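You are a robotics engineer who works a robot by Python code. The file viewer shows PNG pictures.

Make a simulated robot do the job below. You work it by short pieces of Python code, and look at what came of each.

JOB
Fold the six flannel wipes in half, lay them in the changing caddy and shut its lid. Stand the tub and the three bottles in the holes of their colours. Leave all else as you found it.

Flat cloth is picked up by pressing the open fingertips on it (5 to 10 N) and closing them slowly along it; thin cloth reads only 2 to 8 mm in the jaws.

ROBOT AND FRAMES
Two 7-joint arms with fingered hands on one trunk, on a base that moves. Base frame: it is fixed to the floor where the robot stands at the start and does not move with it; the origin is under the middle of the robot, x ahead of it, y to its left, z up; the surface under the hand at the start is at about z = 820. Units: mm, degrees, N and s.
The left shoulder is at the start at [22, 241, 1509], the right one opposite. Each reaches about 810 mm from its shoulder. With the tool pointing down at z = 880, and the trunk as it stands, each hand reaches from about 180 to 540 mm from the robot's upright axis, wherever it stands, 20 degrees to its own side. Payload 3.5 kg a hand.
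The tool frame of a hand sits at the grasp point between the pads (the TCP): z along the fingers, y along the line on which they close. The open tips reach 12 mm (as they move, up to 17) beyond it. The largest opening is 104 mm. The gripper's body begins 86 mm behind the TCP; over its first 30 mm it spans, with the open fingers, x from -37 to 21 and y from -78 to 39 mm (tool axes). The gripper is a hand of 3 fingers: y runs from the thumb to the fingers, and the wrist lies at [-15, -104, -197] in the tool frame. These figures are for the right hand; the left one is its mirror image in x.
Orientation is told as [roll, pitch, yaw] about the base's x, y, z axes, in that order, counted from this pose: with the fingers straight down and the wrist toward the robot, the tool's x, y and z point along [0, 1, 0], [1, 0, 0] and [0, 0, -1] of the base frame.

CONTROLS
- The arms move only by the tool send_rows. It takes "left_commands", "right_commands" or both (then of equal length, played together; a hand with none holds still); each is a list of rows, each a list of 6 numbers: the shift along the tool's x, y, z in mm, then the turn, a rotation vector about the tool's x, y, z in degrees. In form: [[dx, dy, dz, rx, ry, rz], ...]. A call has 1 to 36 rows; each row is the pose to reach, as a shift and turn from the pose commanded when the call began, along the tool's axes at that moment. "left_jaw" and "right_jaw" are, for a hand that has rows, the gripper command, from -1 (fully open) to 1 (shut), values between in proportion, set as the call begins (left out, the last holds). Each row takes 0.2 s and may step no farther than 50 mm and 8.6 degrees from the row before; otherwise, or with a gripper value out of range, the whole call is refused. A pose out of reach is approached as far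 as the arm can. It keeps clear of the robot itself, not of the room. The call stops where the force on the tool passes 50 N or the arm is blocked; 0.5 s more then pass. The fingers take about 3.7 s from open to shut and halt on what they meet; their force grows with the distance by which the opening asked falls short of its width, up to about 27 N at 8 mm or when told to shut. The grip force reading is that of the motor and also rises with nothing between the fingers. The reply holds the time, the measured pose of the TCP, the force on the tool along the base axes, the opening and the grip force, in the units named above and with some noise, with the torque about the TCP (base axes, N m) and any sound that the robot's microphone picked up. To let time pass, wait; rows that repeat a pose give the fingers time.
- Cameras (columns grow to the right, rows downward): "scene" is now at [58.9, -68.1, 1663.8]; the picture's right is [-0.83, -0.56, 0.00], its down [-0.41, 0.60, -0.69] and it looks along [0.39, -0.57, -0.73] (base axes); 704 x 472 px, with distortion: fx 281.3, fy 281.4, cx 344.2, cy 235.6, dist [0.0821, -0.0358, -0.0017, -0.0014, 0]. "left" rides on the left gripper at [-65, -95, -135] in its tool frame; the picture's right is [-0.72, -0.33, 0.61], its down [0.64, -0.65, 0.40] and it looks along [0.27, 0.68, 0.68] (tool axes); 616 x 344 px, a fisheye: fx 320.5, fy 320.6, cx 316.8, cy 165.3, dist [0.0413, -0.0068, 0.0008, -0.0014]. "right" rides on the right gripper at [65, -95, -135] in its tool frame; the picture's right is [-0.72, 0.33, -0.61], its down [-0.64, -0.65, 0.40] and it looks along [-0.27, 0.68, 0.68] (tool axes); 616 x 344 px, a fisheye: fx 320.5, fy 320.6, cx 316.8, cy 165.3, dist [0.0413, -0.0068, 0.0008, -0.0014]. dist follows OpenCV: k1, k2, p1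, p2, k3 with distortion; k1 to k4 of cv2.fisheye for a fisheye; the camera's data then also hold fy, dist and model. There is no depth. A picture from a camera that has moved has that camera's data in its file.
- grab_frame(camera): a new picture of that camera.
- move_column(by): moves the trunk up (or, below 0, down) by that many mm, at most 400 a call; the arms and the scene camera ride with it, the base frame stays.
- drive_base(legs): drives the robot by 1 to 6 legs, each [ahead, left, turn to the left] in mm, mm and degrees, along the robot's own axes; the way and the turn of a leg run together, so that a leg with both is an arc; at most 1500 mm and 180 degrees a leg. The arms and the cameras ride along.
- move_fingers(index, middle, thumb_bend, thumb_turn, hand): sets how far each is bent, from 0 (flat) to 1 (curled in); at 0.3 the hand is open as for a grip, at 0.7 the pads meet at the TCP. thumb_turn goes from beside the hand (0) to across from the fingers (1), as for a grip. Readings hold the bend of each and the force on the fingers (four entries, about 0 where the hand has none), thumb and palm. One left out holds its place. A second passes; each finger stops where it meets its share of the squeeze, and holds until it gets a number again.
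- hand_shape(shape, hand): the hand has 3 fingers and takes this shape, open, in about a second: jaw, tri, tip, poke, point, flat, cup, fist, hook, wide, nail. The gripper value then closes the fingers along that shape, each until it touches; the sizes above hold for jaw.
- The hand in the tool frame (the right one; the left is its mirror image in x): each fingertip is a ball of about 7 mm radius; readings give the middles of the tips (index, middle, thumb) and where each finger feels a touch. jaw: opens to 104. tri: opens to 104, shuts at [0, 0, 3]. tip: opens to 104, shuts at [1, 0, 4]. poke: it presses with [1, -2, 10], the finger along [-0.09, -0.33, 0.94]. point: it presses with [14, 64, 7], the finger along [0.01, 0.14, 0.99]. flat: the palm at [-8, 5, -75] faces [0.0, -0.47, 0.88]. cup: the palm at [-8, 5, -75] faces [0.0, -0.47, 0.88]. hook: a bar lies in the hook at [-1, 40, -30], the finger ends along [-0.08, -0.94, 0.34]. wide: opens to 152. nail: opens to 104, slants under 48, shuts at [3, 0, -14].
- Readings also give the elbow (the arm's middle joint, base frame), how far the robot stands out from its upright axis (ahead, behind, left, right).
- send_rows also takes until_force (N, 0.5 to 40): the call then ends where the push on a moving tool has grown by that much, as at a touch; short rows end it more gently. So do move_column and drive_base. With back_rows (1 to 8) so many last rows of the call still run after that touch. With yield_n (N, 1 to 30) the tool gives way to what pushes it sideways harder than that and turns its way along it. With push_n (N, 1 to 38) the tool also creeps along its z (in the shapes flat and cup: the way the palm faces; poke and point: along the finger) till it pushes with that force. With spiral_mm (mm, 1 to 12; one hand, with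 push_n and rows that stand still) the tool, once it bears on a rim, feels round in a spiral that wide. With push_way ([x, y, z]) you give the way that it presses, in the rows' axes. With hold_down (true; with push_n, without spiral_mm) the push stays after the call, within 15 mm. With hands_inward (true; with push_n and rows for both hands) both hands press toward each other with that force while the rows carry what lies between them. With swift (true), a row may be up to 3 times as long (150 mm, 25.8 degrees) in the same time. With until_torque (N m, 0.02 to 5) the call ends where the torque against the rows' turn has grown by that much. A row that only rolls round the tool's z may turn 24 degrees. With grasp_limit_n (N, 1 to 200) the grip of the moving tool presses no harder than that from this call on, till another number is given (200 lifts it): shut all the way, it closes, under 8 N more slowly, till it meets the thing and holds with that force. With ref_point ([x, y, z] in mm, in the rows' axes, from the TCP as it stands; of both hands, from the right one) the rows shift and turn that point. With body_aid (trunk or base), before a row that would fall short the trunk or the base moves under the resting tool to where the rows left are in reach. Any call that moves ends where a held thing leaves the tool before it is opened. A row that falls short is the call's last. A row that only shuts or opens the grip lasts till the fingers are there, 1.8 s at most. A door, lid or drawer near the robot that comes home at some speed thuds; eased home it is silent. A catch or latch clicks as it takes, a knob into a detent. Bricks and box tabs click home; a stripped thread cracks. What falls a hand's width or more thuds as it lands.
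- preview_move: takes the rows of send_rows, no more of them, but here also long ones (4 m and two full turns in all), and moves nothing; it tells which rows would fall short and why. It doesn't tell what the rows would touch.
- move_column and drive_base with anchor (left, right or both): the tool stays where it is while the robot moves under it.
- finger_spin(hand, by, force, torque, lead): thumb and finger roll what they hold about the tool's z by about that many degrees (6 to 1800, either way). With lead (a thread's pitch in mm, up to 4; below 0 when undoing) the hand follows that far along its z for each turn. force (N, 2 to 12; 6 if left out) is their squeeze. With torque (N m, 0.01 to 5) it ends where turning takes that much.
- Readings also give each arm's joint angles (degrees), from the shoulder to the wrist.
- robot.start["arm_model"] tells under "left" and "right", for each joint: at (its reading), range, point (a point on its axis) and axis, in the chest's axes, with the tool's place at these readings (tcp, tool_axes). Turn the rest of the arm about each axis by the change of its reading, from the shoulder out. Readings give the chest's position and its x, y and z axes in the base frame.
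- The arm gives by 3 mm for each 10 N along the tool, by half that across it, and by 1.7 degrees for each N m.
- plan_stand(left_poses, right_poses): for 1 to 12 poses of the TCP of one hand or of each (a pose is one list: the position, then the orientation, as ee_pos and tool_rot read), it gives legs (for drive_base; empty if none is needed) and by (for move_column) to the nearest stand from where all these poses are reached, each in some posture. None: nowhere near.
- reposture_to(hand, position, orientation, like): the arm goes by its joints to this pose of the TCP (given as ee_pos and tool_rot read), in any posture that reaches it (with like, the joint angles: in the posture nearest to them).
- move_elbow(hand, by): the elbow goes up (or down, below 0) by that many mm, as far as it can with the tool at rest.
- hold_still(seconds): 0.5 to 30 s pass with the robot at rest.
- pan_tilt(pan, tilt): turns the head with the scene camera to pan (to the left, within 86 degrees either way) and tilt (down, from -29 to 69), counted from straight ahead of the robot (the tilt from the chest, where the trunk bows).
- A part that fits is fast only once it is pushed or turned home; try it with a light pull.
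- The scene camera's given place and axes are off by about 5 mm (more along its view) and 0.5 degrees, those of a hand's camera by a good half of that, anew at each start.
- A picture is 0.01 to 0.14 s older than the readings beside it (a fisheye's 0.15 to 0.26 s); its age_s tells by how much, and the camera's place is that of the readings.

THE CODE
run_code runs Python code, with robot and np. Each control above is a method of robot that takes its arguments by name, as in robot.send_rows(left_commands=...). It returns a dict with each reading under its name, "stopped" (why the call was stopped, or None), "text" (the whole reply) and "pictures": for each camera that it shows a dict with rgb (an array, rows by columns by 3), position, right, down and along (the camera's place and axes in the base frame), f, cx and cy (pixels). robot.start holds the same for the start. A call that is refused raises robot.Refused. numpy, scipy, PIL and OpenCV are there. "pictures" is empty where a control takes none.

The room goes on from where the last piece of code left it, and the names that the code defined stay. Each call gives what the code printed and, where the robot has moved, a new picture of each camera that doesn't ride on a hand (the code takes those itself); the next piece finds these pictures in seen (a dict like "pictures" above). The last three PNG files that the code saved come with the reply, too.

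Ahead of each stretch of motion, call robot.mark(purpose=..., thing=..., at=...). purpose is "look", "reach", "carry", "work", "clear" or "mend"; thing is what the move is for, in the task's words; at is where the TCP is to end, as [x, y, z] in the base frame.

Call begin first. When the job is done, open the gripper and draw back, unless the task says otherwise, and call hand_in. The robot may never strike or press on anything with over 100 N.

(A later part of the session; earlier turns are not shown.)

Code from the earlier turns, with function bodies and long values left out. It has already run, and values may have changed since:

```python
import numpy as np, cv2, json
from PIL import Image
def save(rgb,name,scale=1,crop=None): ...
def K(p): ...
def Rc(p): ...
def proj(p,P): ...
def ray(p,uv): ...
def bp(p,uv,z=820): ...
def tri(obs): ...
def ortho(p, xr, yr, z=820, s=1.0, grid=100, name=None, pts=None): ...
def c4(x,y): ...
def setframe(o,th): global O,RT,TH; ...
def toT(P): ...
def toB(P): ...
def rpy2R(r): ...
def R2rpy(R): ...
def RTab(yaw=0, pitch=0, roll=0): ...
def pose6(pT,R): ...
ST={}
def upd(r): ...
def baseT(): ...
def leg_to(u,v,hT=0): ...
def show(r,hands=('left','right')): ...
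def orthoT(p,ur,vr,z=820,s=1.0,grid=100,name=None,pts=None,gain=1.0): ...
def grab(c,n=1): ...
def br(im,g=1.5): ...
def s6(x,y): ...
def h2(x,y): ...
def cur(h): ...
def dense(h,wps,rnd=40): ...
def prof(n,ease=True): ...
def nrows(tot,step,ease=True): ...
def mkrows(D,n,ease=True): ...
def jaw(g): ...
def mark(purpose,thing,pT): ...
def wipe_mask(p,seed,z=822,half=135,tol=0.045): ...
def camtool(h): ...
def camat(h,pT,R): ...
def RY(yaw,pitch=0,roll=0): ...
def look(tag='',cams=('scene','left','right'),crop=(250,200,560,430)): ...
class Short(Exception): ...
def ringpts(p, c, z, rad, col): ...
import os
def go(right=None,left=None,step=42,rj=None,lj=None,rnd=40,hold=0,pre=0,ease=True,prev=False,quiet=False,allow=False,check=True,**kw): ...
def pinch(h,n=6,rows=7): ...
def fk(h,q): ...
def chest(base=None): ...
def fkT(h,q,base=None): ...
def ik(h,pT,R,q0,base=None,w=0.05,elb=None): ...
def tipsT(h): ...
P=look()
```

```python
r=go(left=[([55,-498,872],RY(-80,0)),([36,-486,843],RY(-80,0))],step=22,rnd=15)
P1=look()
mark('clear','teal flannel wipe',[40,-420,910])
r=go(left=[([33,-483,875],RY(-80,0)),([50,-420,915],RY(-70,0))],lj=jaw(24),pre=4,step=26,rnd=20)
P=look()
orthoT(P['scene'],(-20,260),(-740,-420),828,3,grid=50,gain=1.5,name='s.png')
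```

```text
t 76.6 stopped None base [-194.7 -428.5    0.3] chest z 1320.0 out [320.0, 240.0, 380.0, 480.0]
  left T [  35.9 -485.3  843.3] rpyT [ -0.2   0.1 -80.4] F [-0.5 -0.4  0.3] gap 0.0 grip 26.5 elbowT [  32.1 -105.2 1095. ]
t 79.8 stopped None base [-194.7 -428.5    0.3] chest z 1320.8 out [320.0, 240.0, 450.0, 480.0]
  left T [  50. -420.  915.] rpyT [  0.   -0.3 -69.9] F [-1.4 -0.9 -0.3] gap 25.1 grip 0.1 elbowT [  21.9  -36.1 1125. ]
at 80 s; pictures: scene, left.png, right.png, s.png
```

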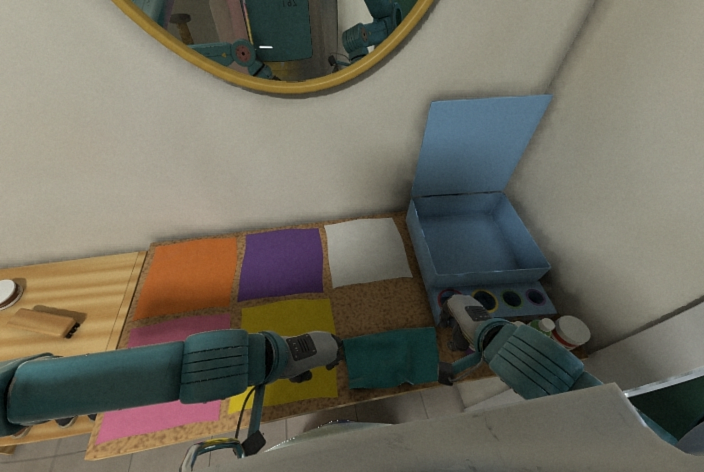

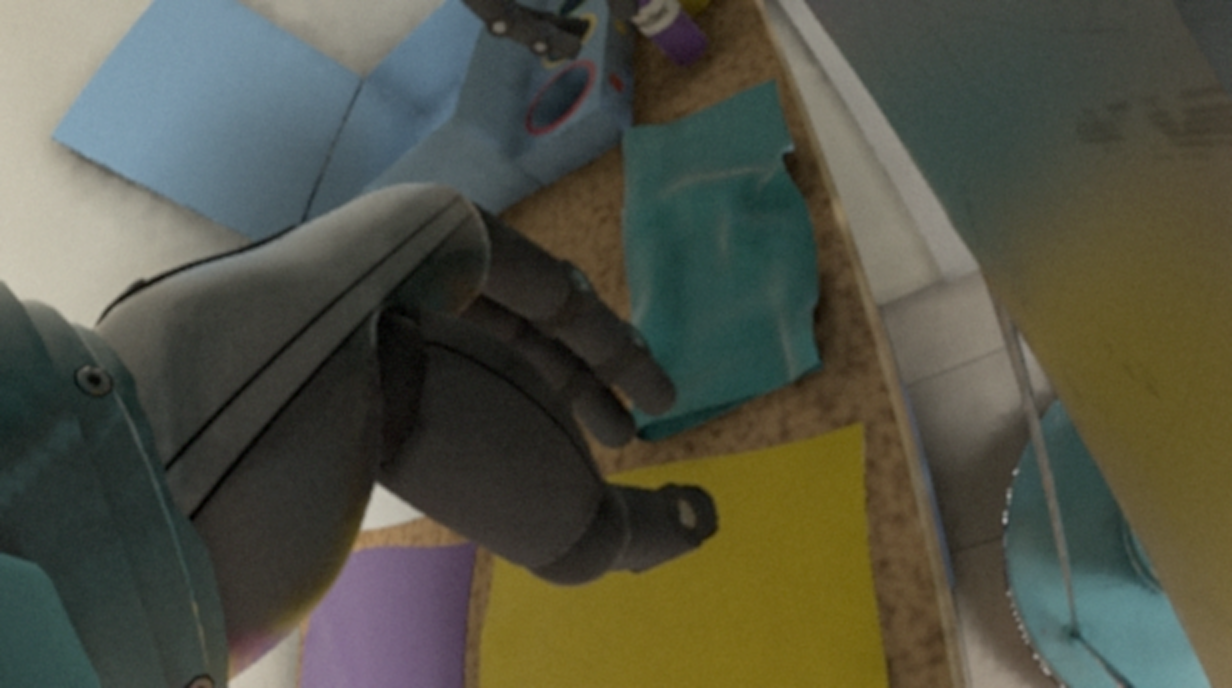

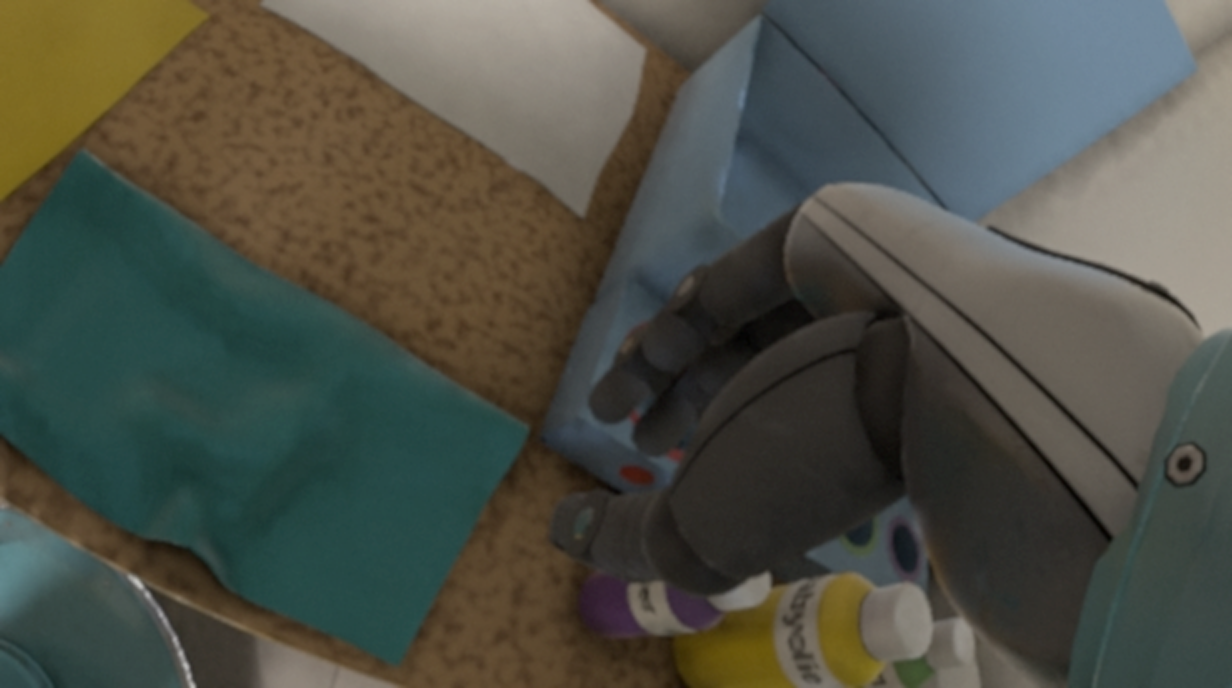

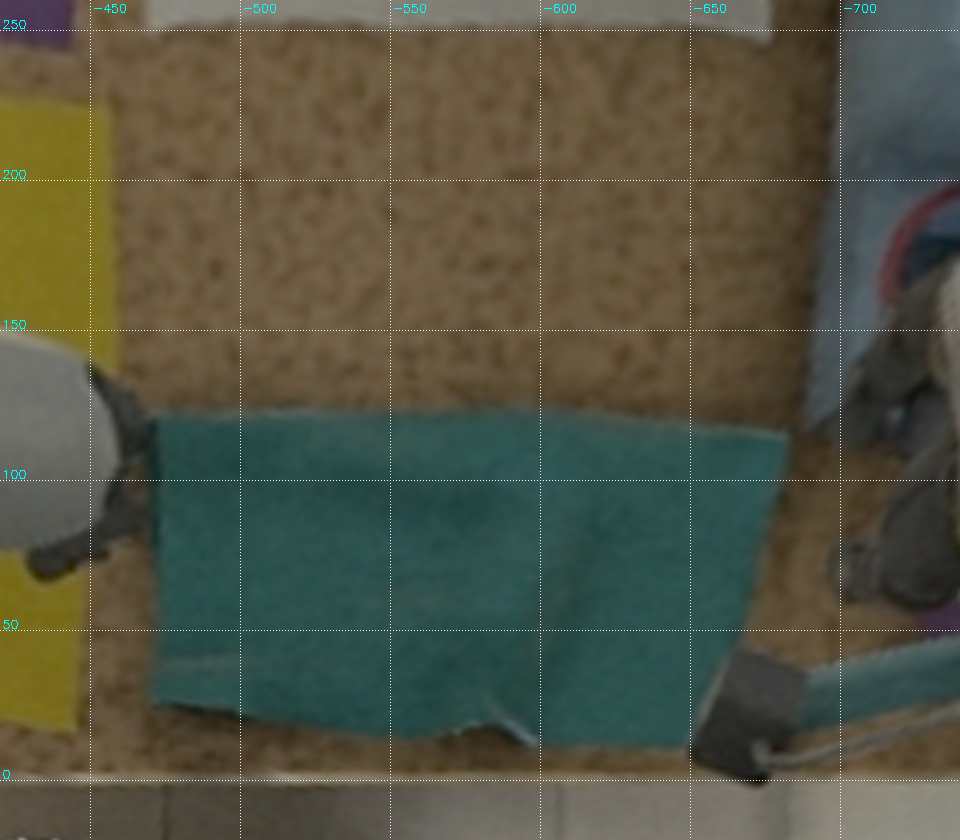

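```python
mark('reach','folded teal flannel wipe',[68,-654,832])
r=go(right=[([68,-654,875],RY(-10,0)),([68,-654,837],RY(-10,0))],step=26,rnd=15)
pinch('right',7,6)
mark('carry','folded teal flannel wipe',[370,-940,850])
r=go(right=[([72,-645,890],RY(-10,0)),([105,-630,965],RY(-10,0))],step=30,rnd=20)
P=look()
```

```text
t 81.3 stopped None base [-194.7 -428.5    0.3] chest z 1320.0 out [320.0, 240.0, 450.0, 460.0]
  right T [  67.7 -654.5  837.4] rpyT [ -0.1   0.1 -10.3] F [0.  0.2 0.1] gap 21.0 grip 0.1 elbowT [-259.7 -815.8 1076. ]
pressed at 833.4 8.7
t 85.3 stopped None base [-194.7 -428.5    0.3] chest z 1320.0 out [300.0, 240.0, 450.0, 460.0]
  right T [  67.9 -653.4  832.4] rpyT [  0.1   0.1 -10.2] F [-0.2  2.1  5. ] gap 0.0 grip 26.7 elbowT [-259.3 -813.6 1075. ]
  > left_mean force: [-1.24, -0.24, -0.42]
  > right_mean force: [-0.55, 0.82, 5.81]
  tips [[4.6, -2.8, 2.5], [-10.2, -1.1, 3.1], [-0.1, -8.8, 2.3]]
right hand would fall short: row 6, 7 (row 6: joint 4 at its end (1 is at the shoulder); short by 16.0 mm and 0.0 degrees; the last pose is in reach with the trunk moved by 50.0 mm; with body_aid the robot looks for a place from which the rows are in reach)
right fingertips at the last pose, as now bent (base frame): [[322.0, -883.0, 960.0], [316.0, -898.0, 959.0], [314.0, -886.0, 960.0]]
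Traceback (most recent call last):
  File "code33", line 6, in <module>
    r=go(right=[([72,-645,890],RY(-10,0)),([105,-630,965],RY(-10,0))],step=30,rnd=20)
  File "code16", line 10, in go
    if not ok: print(r['text']); raise Short('preview short; nothing moved')
                                 ^^^^^^^^^^^^^^^^^^^^^^^^^^^^^^^^^^^^^^^^^^^
Short: preview short; nothing moved
at 85 s; pictures: scene
```

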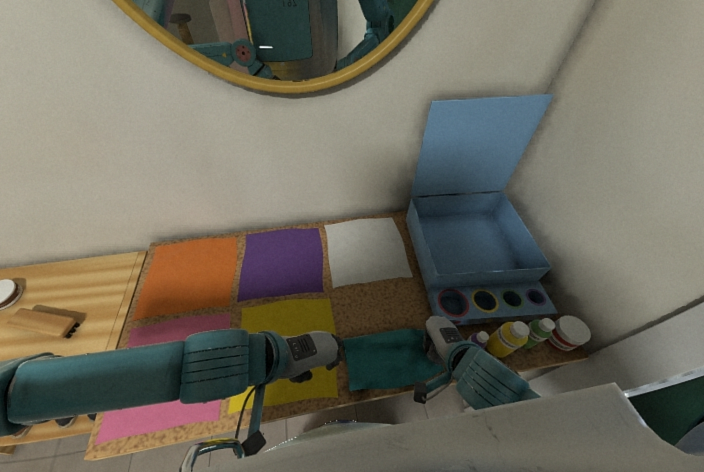

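```python
r=go(right=[([85,-640,890],RY(-10,0)),([170,-615,990],RY(-8,0)),([260,-630,1075],RY(-5,0))],step=34,rnd=30)
P=look(crop=(250,130,560,400))
```

```text
t 88.1 stopped None base [-194.7 -428.5    0.3] chest z 1321.0 out [500.0, 240.0, 450.0, 390.0]
  right T [ 259.3 -630.3 1073. ] rpyT [-0.1  0.  -4.9] F [-0.2  0.2  0.2] gap 0.0 grip 26.6 elbowT [  -3.4 -750.8 1070. ]
at 88 s; pictures: scene, s.png, left.png, right.png
```

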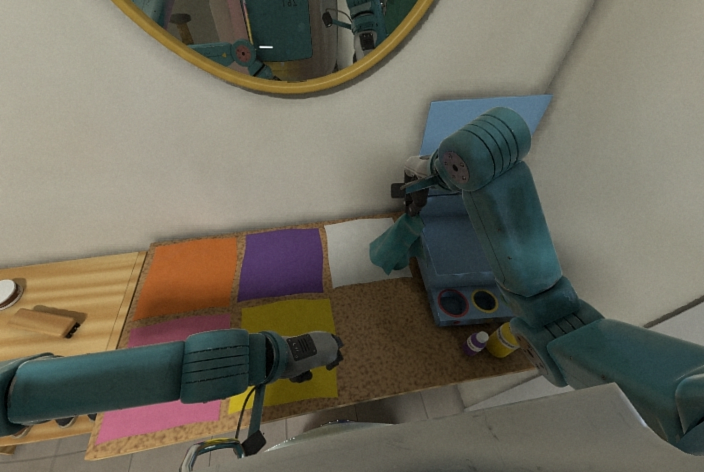

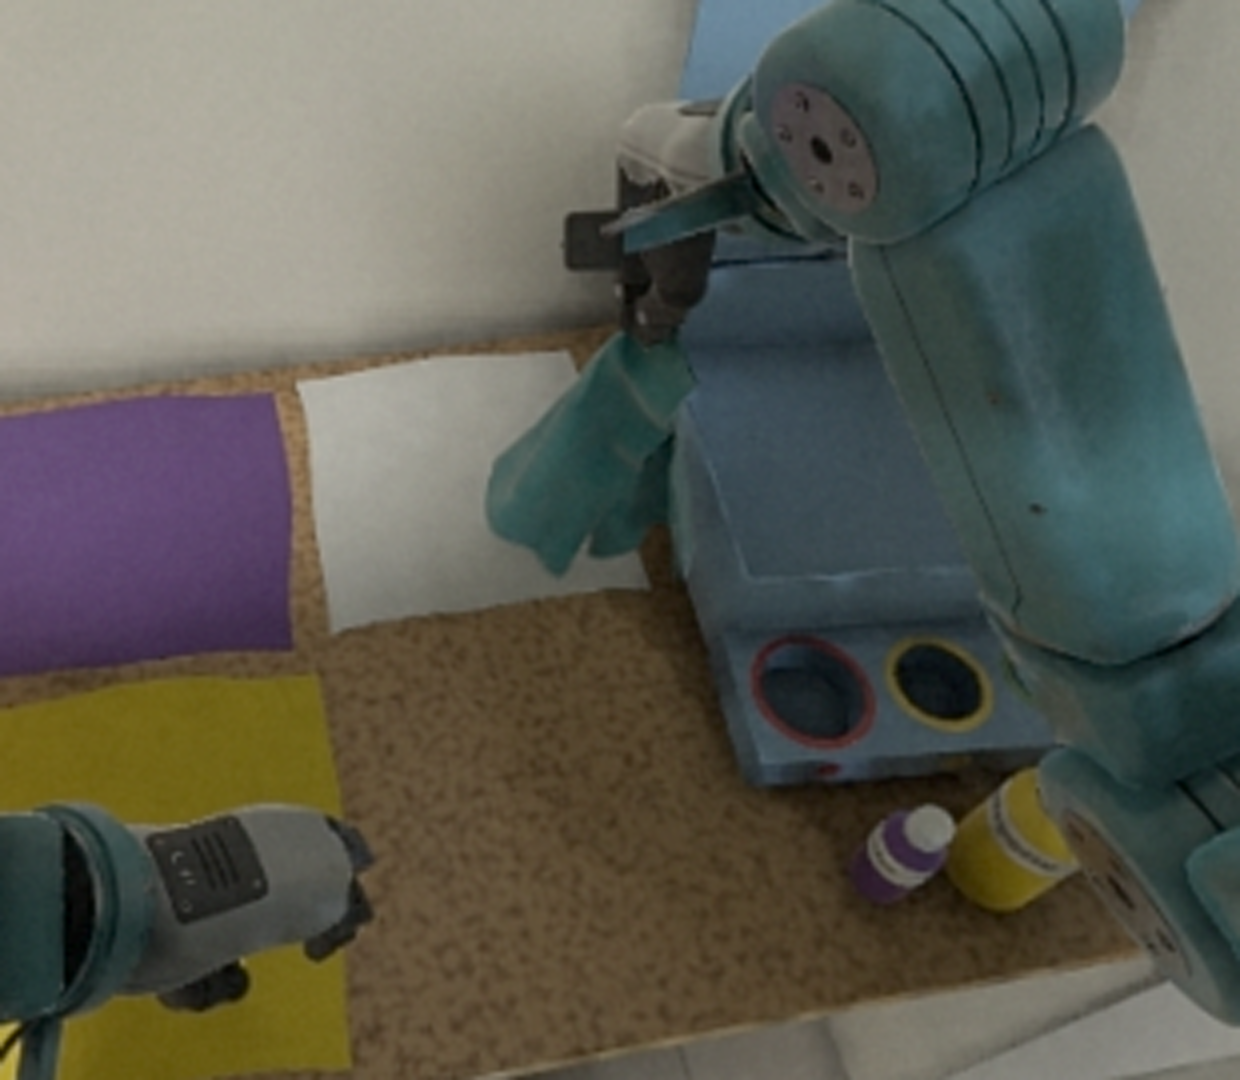

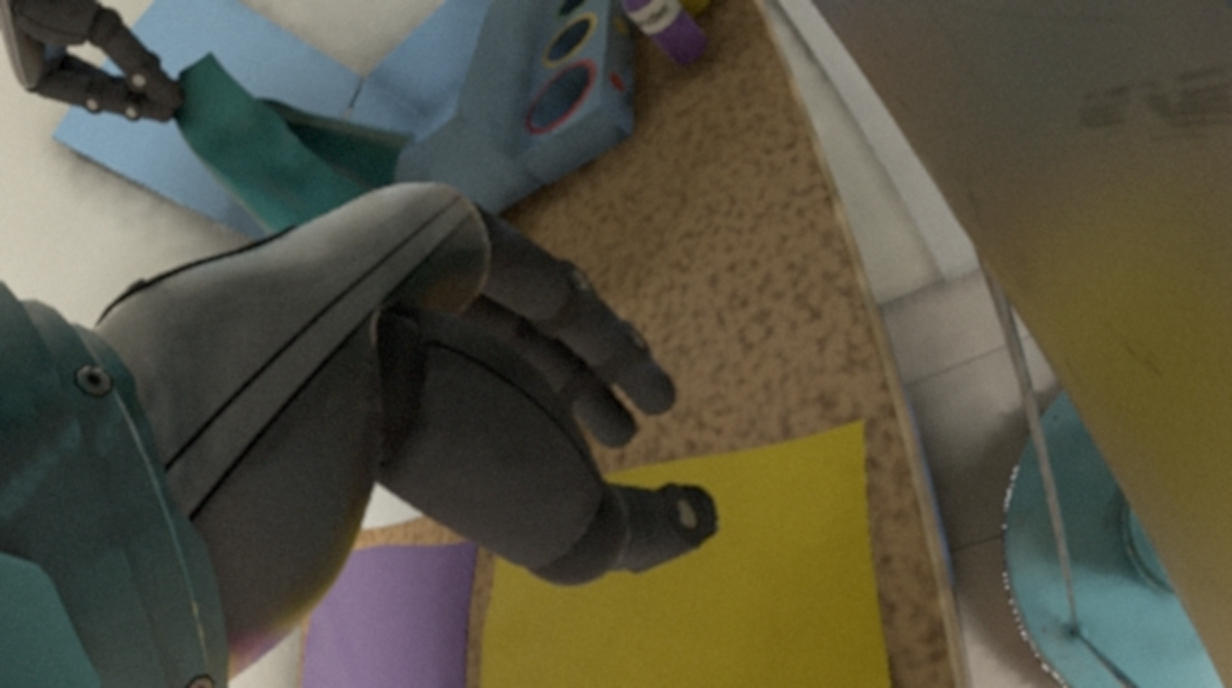

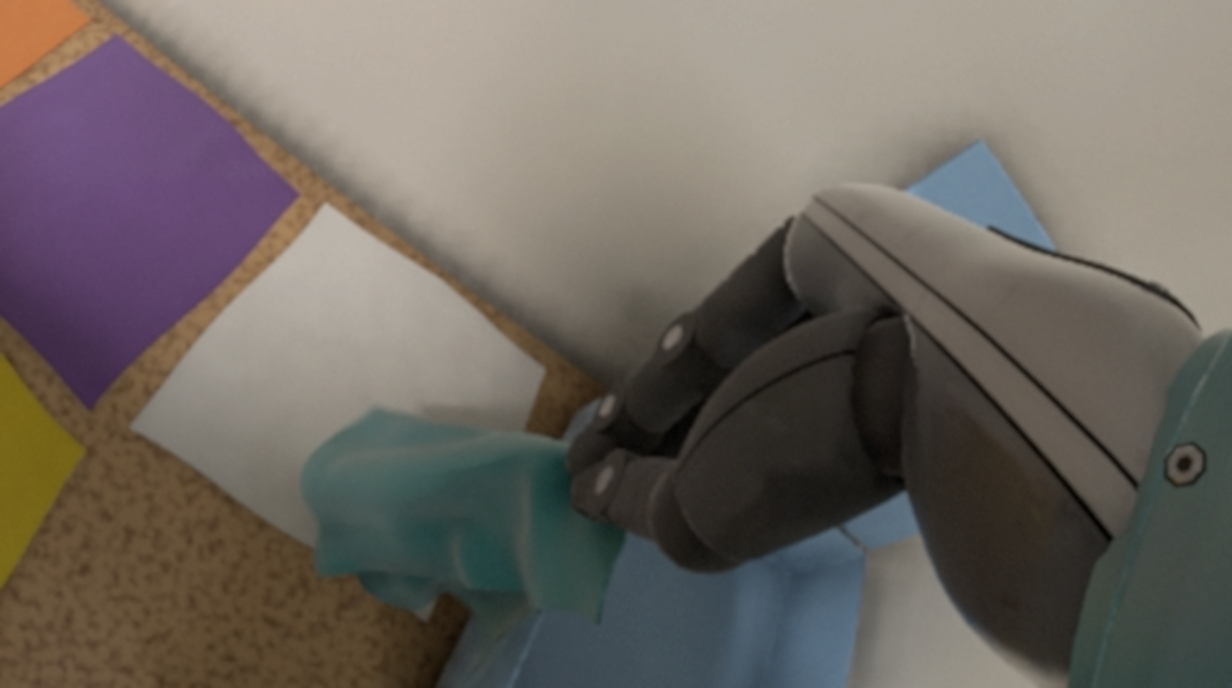

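```python
P={c:grab(c,8) for c in('scene','left','right')}
save(br(P['scene']['rgb'],1.7),'s.png',11,(360,200,445,290))
save(br(P['left']['rgb'],1.7),'left.png',7,(60,10,230,130))
save(br(P['right']['rgb'],1.5),'right.png',6,(135,190,335,344))
```

```text
at 91 s; pictures: s.png, left.png, right.png
```

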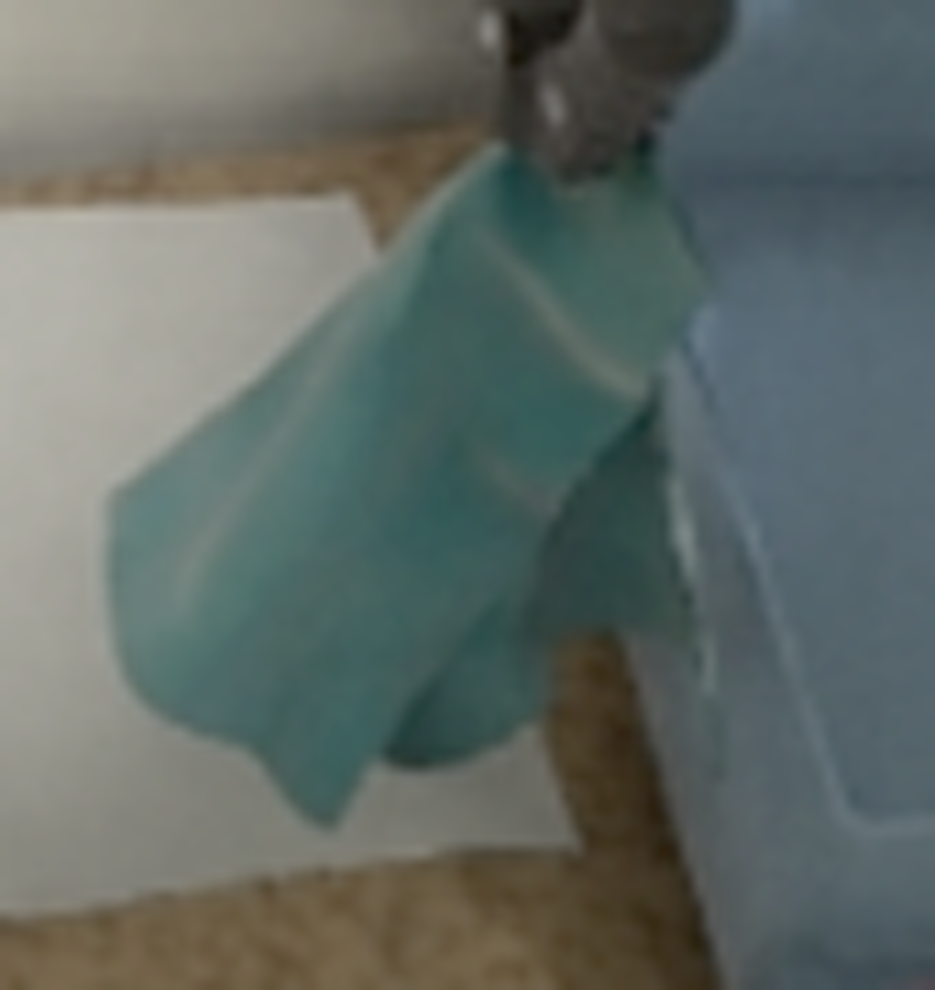

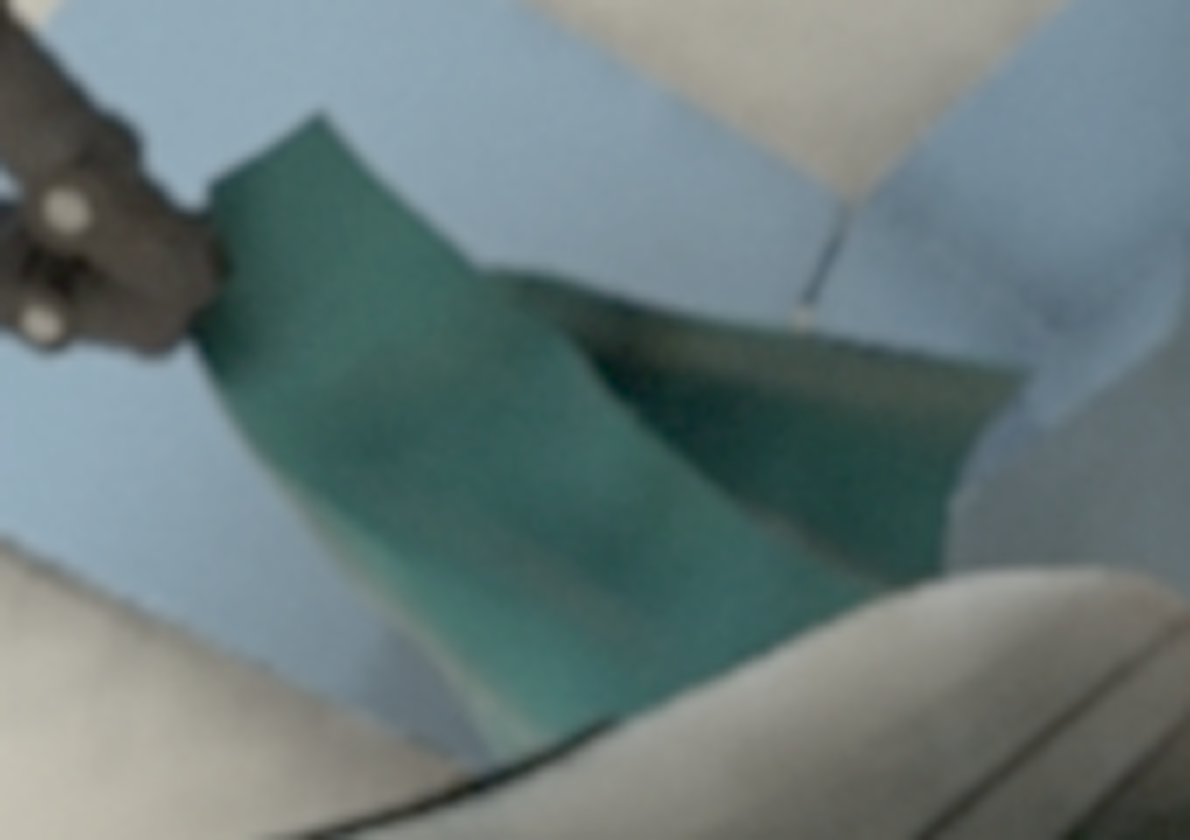

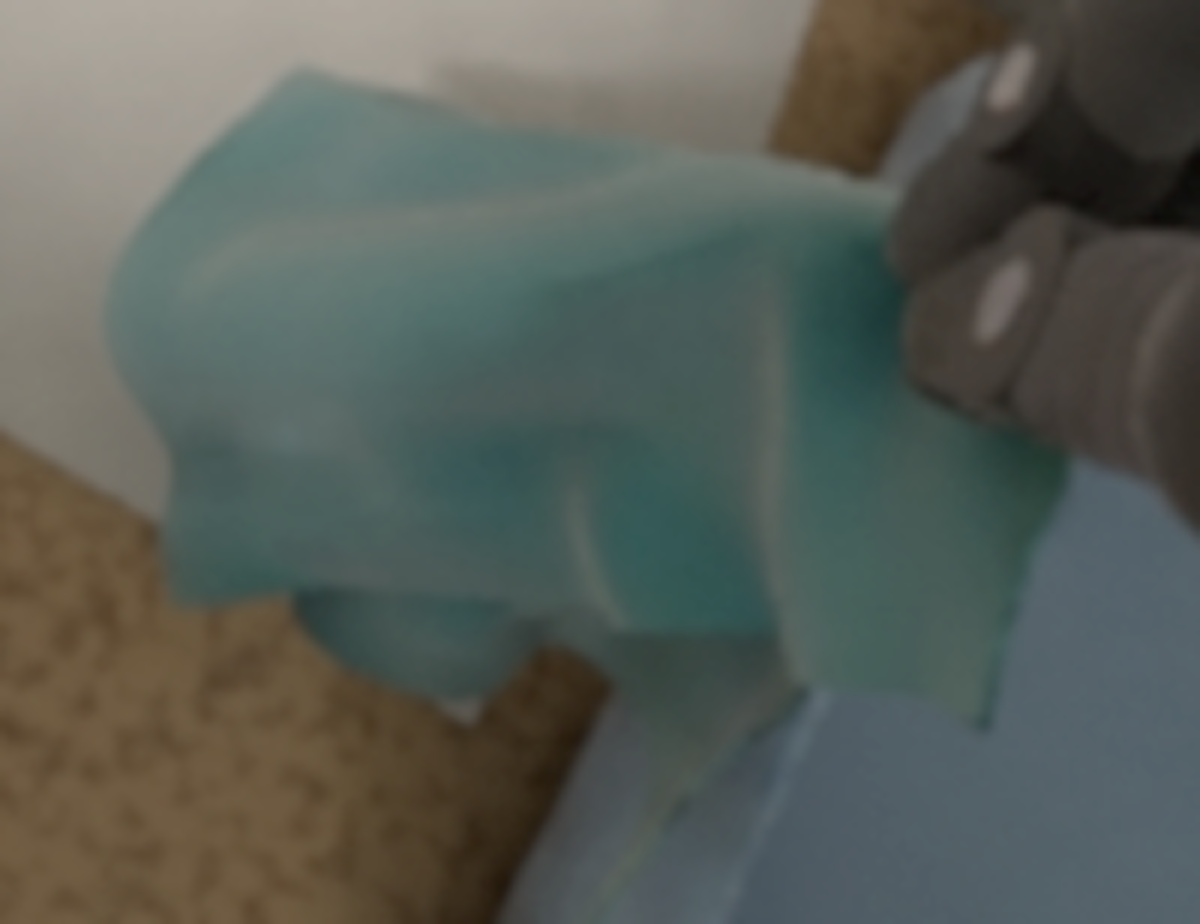

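```python
def zs(x,y): return (360+(x+.5)/11-.5,200+(y+.5)/11-.5)
def zl(x,y): return (60+(x+.5)/7-.5,10+(y+.5)/7-.5)
def zr(x,y): return (135+(x+.5)/6-.5,190+(y+.5)/6-.5)
for n,ob in [('A',[('scene',zs(705,285)),('left',zl(322,115)),('right',zr(985,730))]),('C',[('scene',zs(332,828)),('right',zr(178,603))]),('fold end',[('scene',zs(110,497)),('right',zr(300,68))]),
             ('B',[('scene',zs(712,695)),('right',zr(600,915))]),('B2',[('scene',zs(712,695)),('left',zl(1030,372))]),('D',[('scene',zs(420,765)),('right',zr(400,680))])]:
    X,e=tri([(P[c],uv) for c,uv in ob]);print(n,toT(X),e)
qR=np.array([20,20,10,60,20,-50,0.]);qL=np.array([36,-2,-70,80,7,-61,30.])
for base in([-190,-540,-30,1260],[-175,-560,-30,1230],[-175,-560,-22,1230],[-175,-600,-25,1230]):
    c,A=chest(base);print('base',base,'shoulders',toT(c+A@[20,-240,0]),toT(c+A@[20,240,0]))
    for u,z,pt in((390,850,-15),(330,850,0),(260,1020,0),(150,1020,0)):
        q,e,el=ik('right',np.array([u,-915,z]),RY(0,pt),qR,base);q2,e2,el2=ik('left',np.array([u,-780,z]),RY(-35,pt),qL,base)
        print('  ',u,z,'R err',e,'j4',round(q[3]),el,'| L err',e2,'j4',round(q2[3]),el2,q2.round())
```

```text
A [ 220.4 -646.  1063.2] [5.4, 3.0, 2.8]
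C [ 225.2 -603.5  895.3] [1.7, 1.7]
fold end [ 316.6 -577.3  894.9] [2.4, 2.4]
B [ 201.2 -658.7  970.1] [0.2, 0.2]
B2 [ 215.1 -679.7  931.2] [8.8, 8.8]
D [ 229.3 -629.3  910.3] [9.2, 9.2]
base [-190, -540, -30, 1260] shoulders [-292.7 -757.8 1260. ] [ -52.7 -342.2 1260. ]
   390 850 R err 22.7 j4 12 [ -30.2 -840.7 1133.8] | L err 0.0 j4 60 [ 149.2 -433.3 1053.3] [ 43.   8. -51.  60.   1. -45.  48.]
   330 850 R err 2.3 j4 13 [ -26.7 -846.1 1145.2] | L err 0.0 j4 64 [ 147.7 -448.8 1059.3] [ 45.   6. -52.  64.  13. -63.  42.]
   260 1020 R err 0.0 j4 80 [ -81.5 -876.8 1078.2] | L err 0.0 j4 94 [ 159.1 -464.3 1081.1] [ 50.   4. -46.  94.  14. -98.  43.]
   150 1020 R err 0.0 j4 110 [-162.9 -908.9 1031.5] | L err 0.0 j4 108 [ 104.6 -488.2 1046.4] [  41.   -5.  -51.  108.    2. -112.   47.]
base [-175, -560, -30, 1230] shoulders [-277.7 -777.8 1230. ] [ -37.7 -362.2 1230. ]
   390 850 R err 0.3 j4 24 [ -20.7 -852.3 1088.1] | L err 0.0 j4 75 [ 165.8 -422.5 1013.7] [ 40.  13. -49.  75.   3. -54.  46.]
   330 850 R err 0.0 j4 46 [ -44.2 -855.4 1053.3] | L err 0.0 j4 78 [ 165.8 -443.2 1020.6] [ 42.  10. -50.  78.  13. -72.  42.]
   260 1020 R err 0.0 j4 87 [ -65.7 -896.4 1049. ] | L err 0.0 j4 102 [ 177.5 -481.1 1053. ] [  50.    5.  -44.  102.   15. -106.   43.]
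   150 1020 R err 0.1 j4 116 [-140.  -930.8 1007.6] | L err 0.1 j4 114 [ 189.2 -493.9 1078.6] [  58.    5.  -63.  114.   24. -115.   69.]
base [-175, -560, -22, 1230] shoulders [-246.4 -790.  1230. ] [ -66.6 -345.  1230. ]
   390 850 R err 0.0 j4 51 [ -33.2 -862.2 1027.3] | L err 0.0 j4 63 [ 142.9 -433.9 1030.1] [ 45.   4. -54.  63.   5. -48.  43.]
   330 850 R err 0.0 j4 63 [ -46.3 -870.2 1017.2] | L err 0.0 j4 66 [ 140.9 -451.5 1036.8] [ 47.   0. -54.  66.  15. -67.  38.]
   260 1020 R err 0.0 j4 98 [ -54.  -915.2 1032.1] | L err 0.0 j4 93 [ 154.4 -473.2 1067.2] [  54.   -3.  -48.   93.   16. -101.   41.]
   150 1020 R err 0.1 j4 124 [-131.2 -952.1 1001.2] | L err 0.0 j4 108 [ 101.8 -500.  1031.8] [  44.  -11.  -53.  108.    4. -115.   45.]
base [-175, -600, -25, 1230] shoulders [-258.3 -826.  1230. ] [ -55.4 -390.9 1230. ]
   390 850 R err 0.0 j4 49 [ -36.4 -877.6 1030.4] | L err 0.0 j4 77 [ 151.3 -429.1 1011.8] [ 39.  14. -50.  77.   5. -53.  42.]
   330 850 R err 0.0 j4 62 [ -49.2 -884.7 1018.9] | L err 0.0 j4 81 [ 152.6 -448.2 1017.4] [ 42.  11. -51.  81.  15. -71.  39.]
   260 1020 R err 0.0 j4 97 [ -53.4 -926.7 1030.9] | L err 0.0 j4 106 [ 168.9 -484.4 1049.2] [  49.    6.  -44.  106.   18. -106.   41.]
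   150 1020 R err 0.1 j4 125 [-121.8 -959.5  994.7] | L err 0.1 j4 119 [ 183.4 -493.6 1074.4] [  57.    6.  -64.  119.   26. -115.   68.]
at 91 s; pictures: none, as the robot has not moved
```

```python
mark('mend','teal flannel wipe',[80,-465,845])
r=go(left=[([185,-290,935],RY(-65,0))],step=40)
r=robot.drive_base(legs=[leg_to(-195,-420,-24)],anchor='both');show(r)
print(ST['left_joint angles'],ST['right_joint angles'])
go(right=[([150,-665,1065],RY(-5,0)),([85,-668,1040],RY(-5,0)),([82,-640,1000],RY(-5,0)),([80,-550,925],RY(-5,0)),([80,-468,850],RY(-5,0))],step=30,rnd=25,prev=True)
```

```text
t 93.1 stopped None base [-194.6 -428.6    0.3] chest z 1319.9 out [500.0, 240.0, 530.0, 390.0]
  left T [ 185.  -289.1  935.2] rpyT [ -0.2   0.1 -65.2] F [-1.8 -0.3 -0.1] gap 25.1 grip 0.1 elbowT [  17.7   40.2 1218. ]
t 97.2 stopped None base [-197.1 -420.6  -24.5] chest z 1319.9 out [550.0, 240.0, 600.0, 300.0]
  left T [ 184.6 -291.5  935. ] rpyT [ -0.2   0.2 -65.4] F [-1.6 -0.4  0.2] gap 25.1 grip 0.1 elbowT [  97.7   39.2 1281. ]
  right T [ 258.8 -631.5 1072.6] rpyT [-0.3  0.  -5.1] F [-0.  -0.2  0.4] gap 0.0 grip 26.9 elbowT [ -54.8 -720.8 1103. ]
[44.9, 85.4, -87.0, 132.9, 32.5, -27.3, 31.7] [43.2, -1.3, -36.0, 100.8, 10.8, -98.5, 22.5]
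18 rows: every row is in reach
at 97 s; pictures: scene
```

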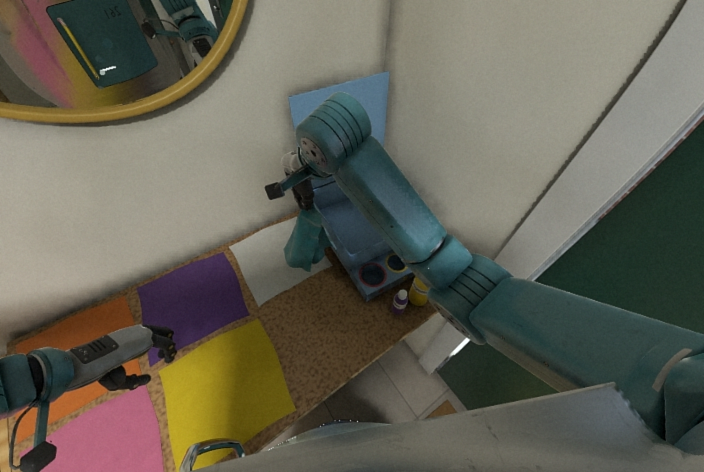

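```python
r=go(right=[([150,-640,1070],RY(-5,0)),([85,-672,1035],RY(-5,0)),([82,-650,985],RY(-5,0)),([80,-550,915],RY(-5,0)),([80,-470,850],RY(-5,0))],step=28,rnd=25)
P=look(crop=(150,200,460,430))
```

```text
t 101.9 stopped None base [-197.1 -420.6  -24.5] chest z 1320.0 out [350.0, 240.0, 600.0, 310.0]
  right T [  79.7 -470.1  850.1] rpyT [-0.2  0.1 -5.2] F [ 0.3 -0.1  0.6] gap 0.0 grip 27.4 elbowT [-211.6 -682.2 1021. ]
at 102 s; pictures: scene, s.png, left.png, right.png
```

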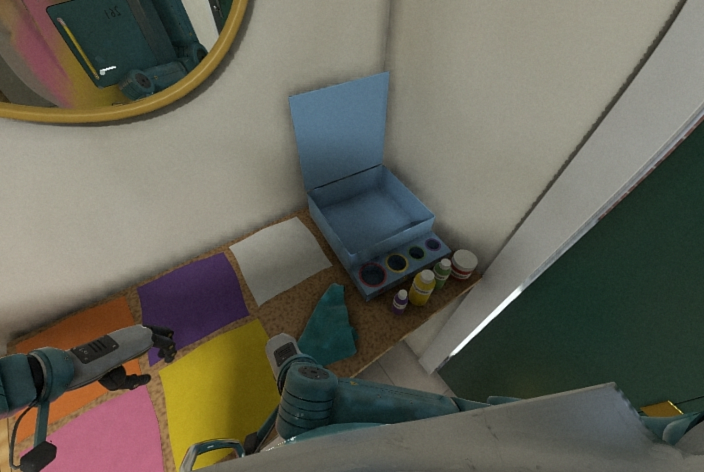

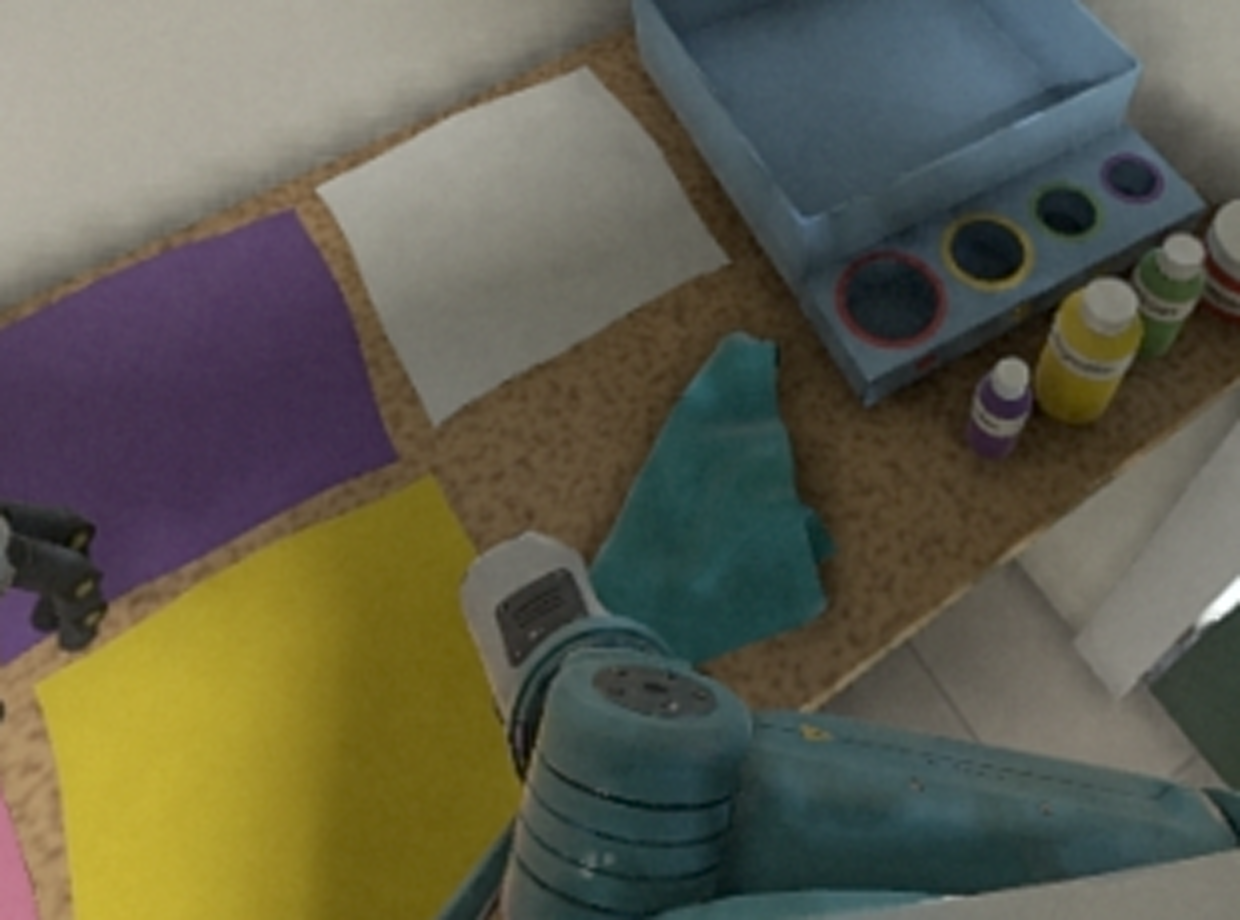

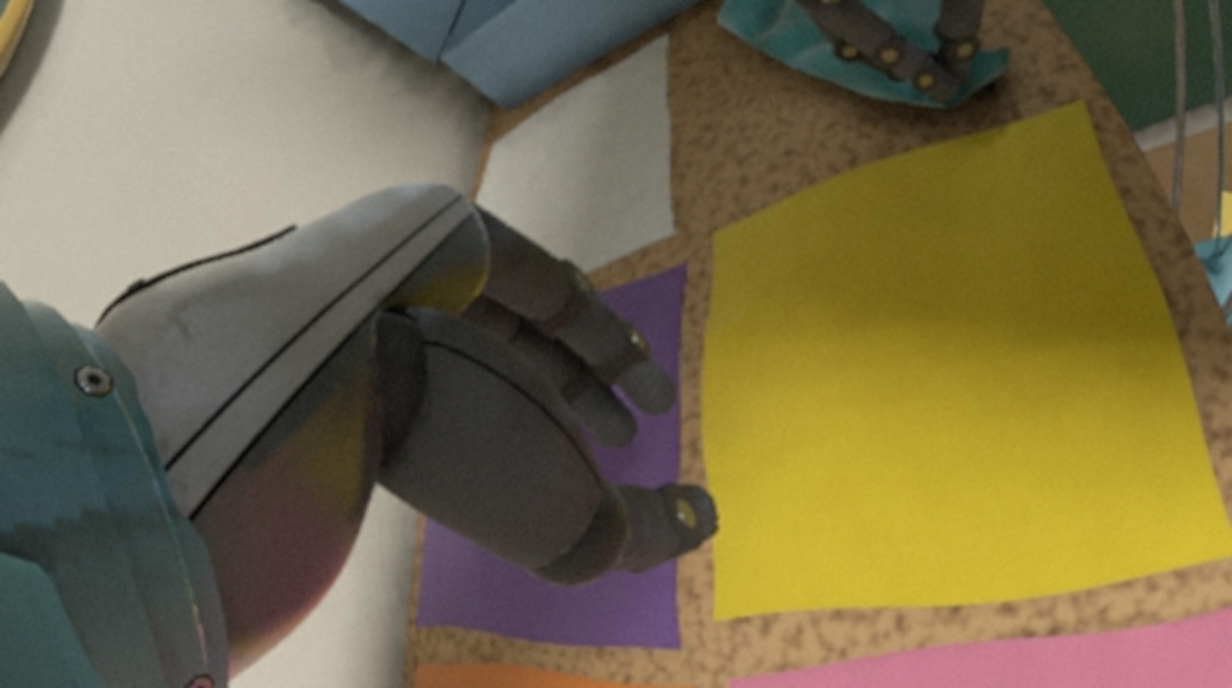

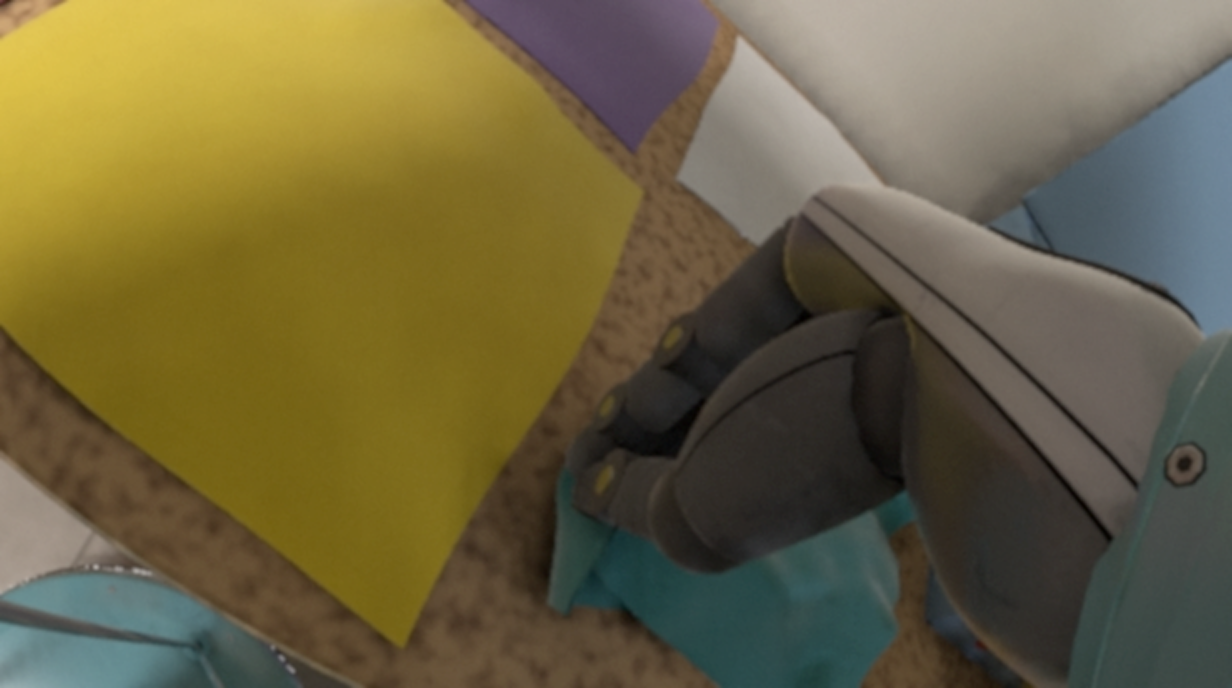

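```python
r=go(right=[([80,-470,880],RY(-5,0)),([40,-640,950],RY(0,0))],rj=jaw(24),pre=4,step=34,rnd=20)
P={c:grab(c,6) for c in('scene','left','right')}
orthoT(P['scene'],(-20,260),(-720,-420),828,3.5,grid=50,gain=1.6,name='s.png')
save(br(P['right']['rgb'],1.5),'right.png',2.5)
save(br(P['left']['rgb'],1.5),'left.png',5,(320,0,560,120))
```

```text
right hand would fall short: row 5, 6, 7, 8, 9, 10, 11, 12, 13 (row 5: the arm would meet the robot's body; short by 8.0 mm and 0.0 degrees; another posture of the arm reaches the last pose; with body_aid the robot looks for a place from which the rows are in reach)
right fingertips at the last pose, as now bent (base frame): [[257.0, -874.0, 947.0], [254.0, -889.0, 946.0], [249.0, -878.0, 947.0]]
Traceback (most recent call last):
  File "code39", line 2, in <module>
    r=go(right=[([80,-470,880],RY(-5,0)),([40,-640,950],RY(0,0))],rj=jaw(24),pre=4,step=34,rnd=20)
  File "code16", line 10, in go
    if not ok: print(r['text']); raise Short('preview short; nothing moved')
                                 ^^^^^^^^^^^^^^^^^^^^^^^^^^^^^^^^^^^^^^^^^^^
Short: preview short; nothing moved
at 102 s; pictures: scene
```

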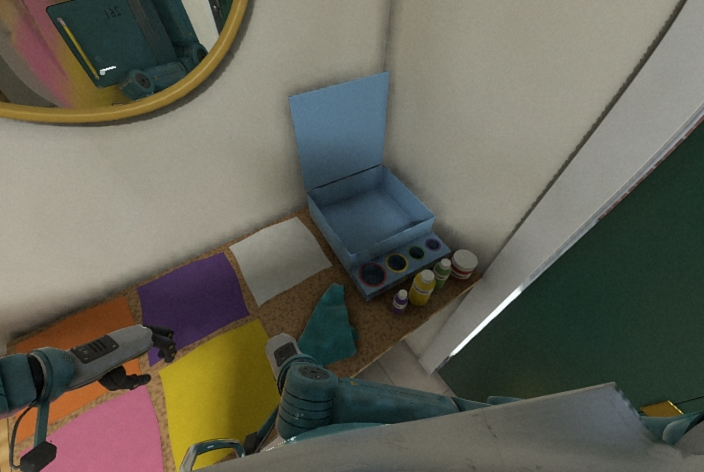

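```python
P={c:grab(c,8) for c in('scene','left','right')}
orthoT(P['scene'],(-20,260),(-720,-420),828,3.5,grid=50,gain=1.8,name='s.png')
save(br(P['right']['rgb'],1.5),'right.png',5,(250,200,490,344))
save(br(P['left']['rgb'],1.5),'left.png',6,(330,0,530,80))
```

```text
at 102 s; pictures: s.png, right.png, left.png
```

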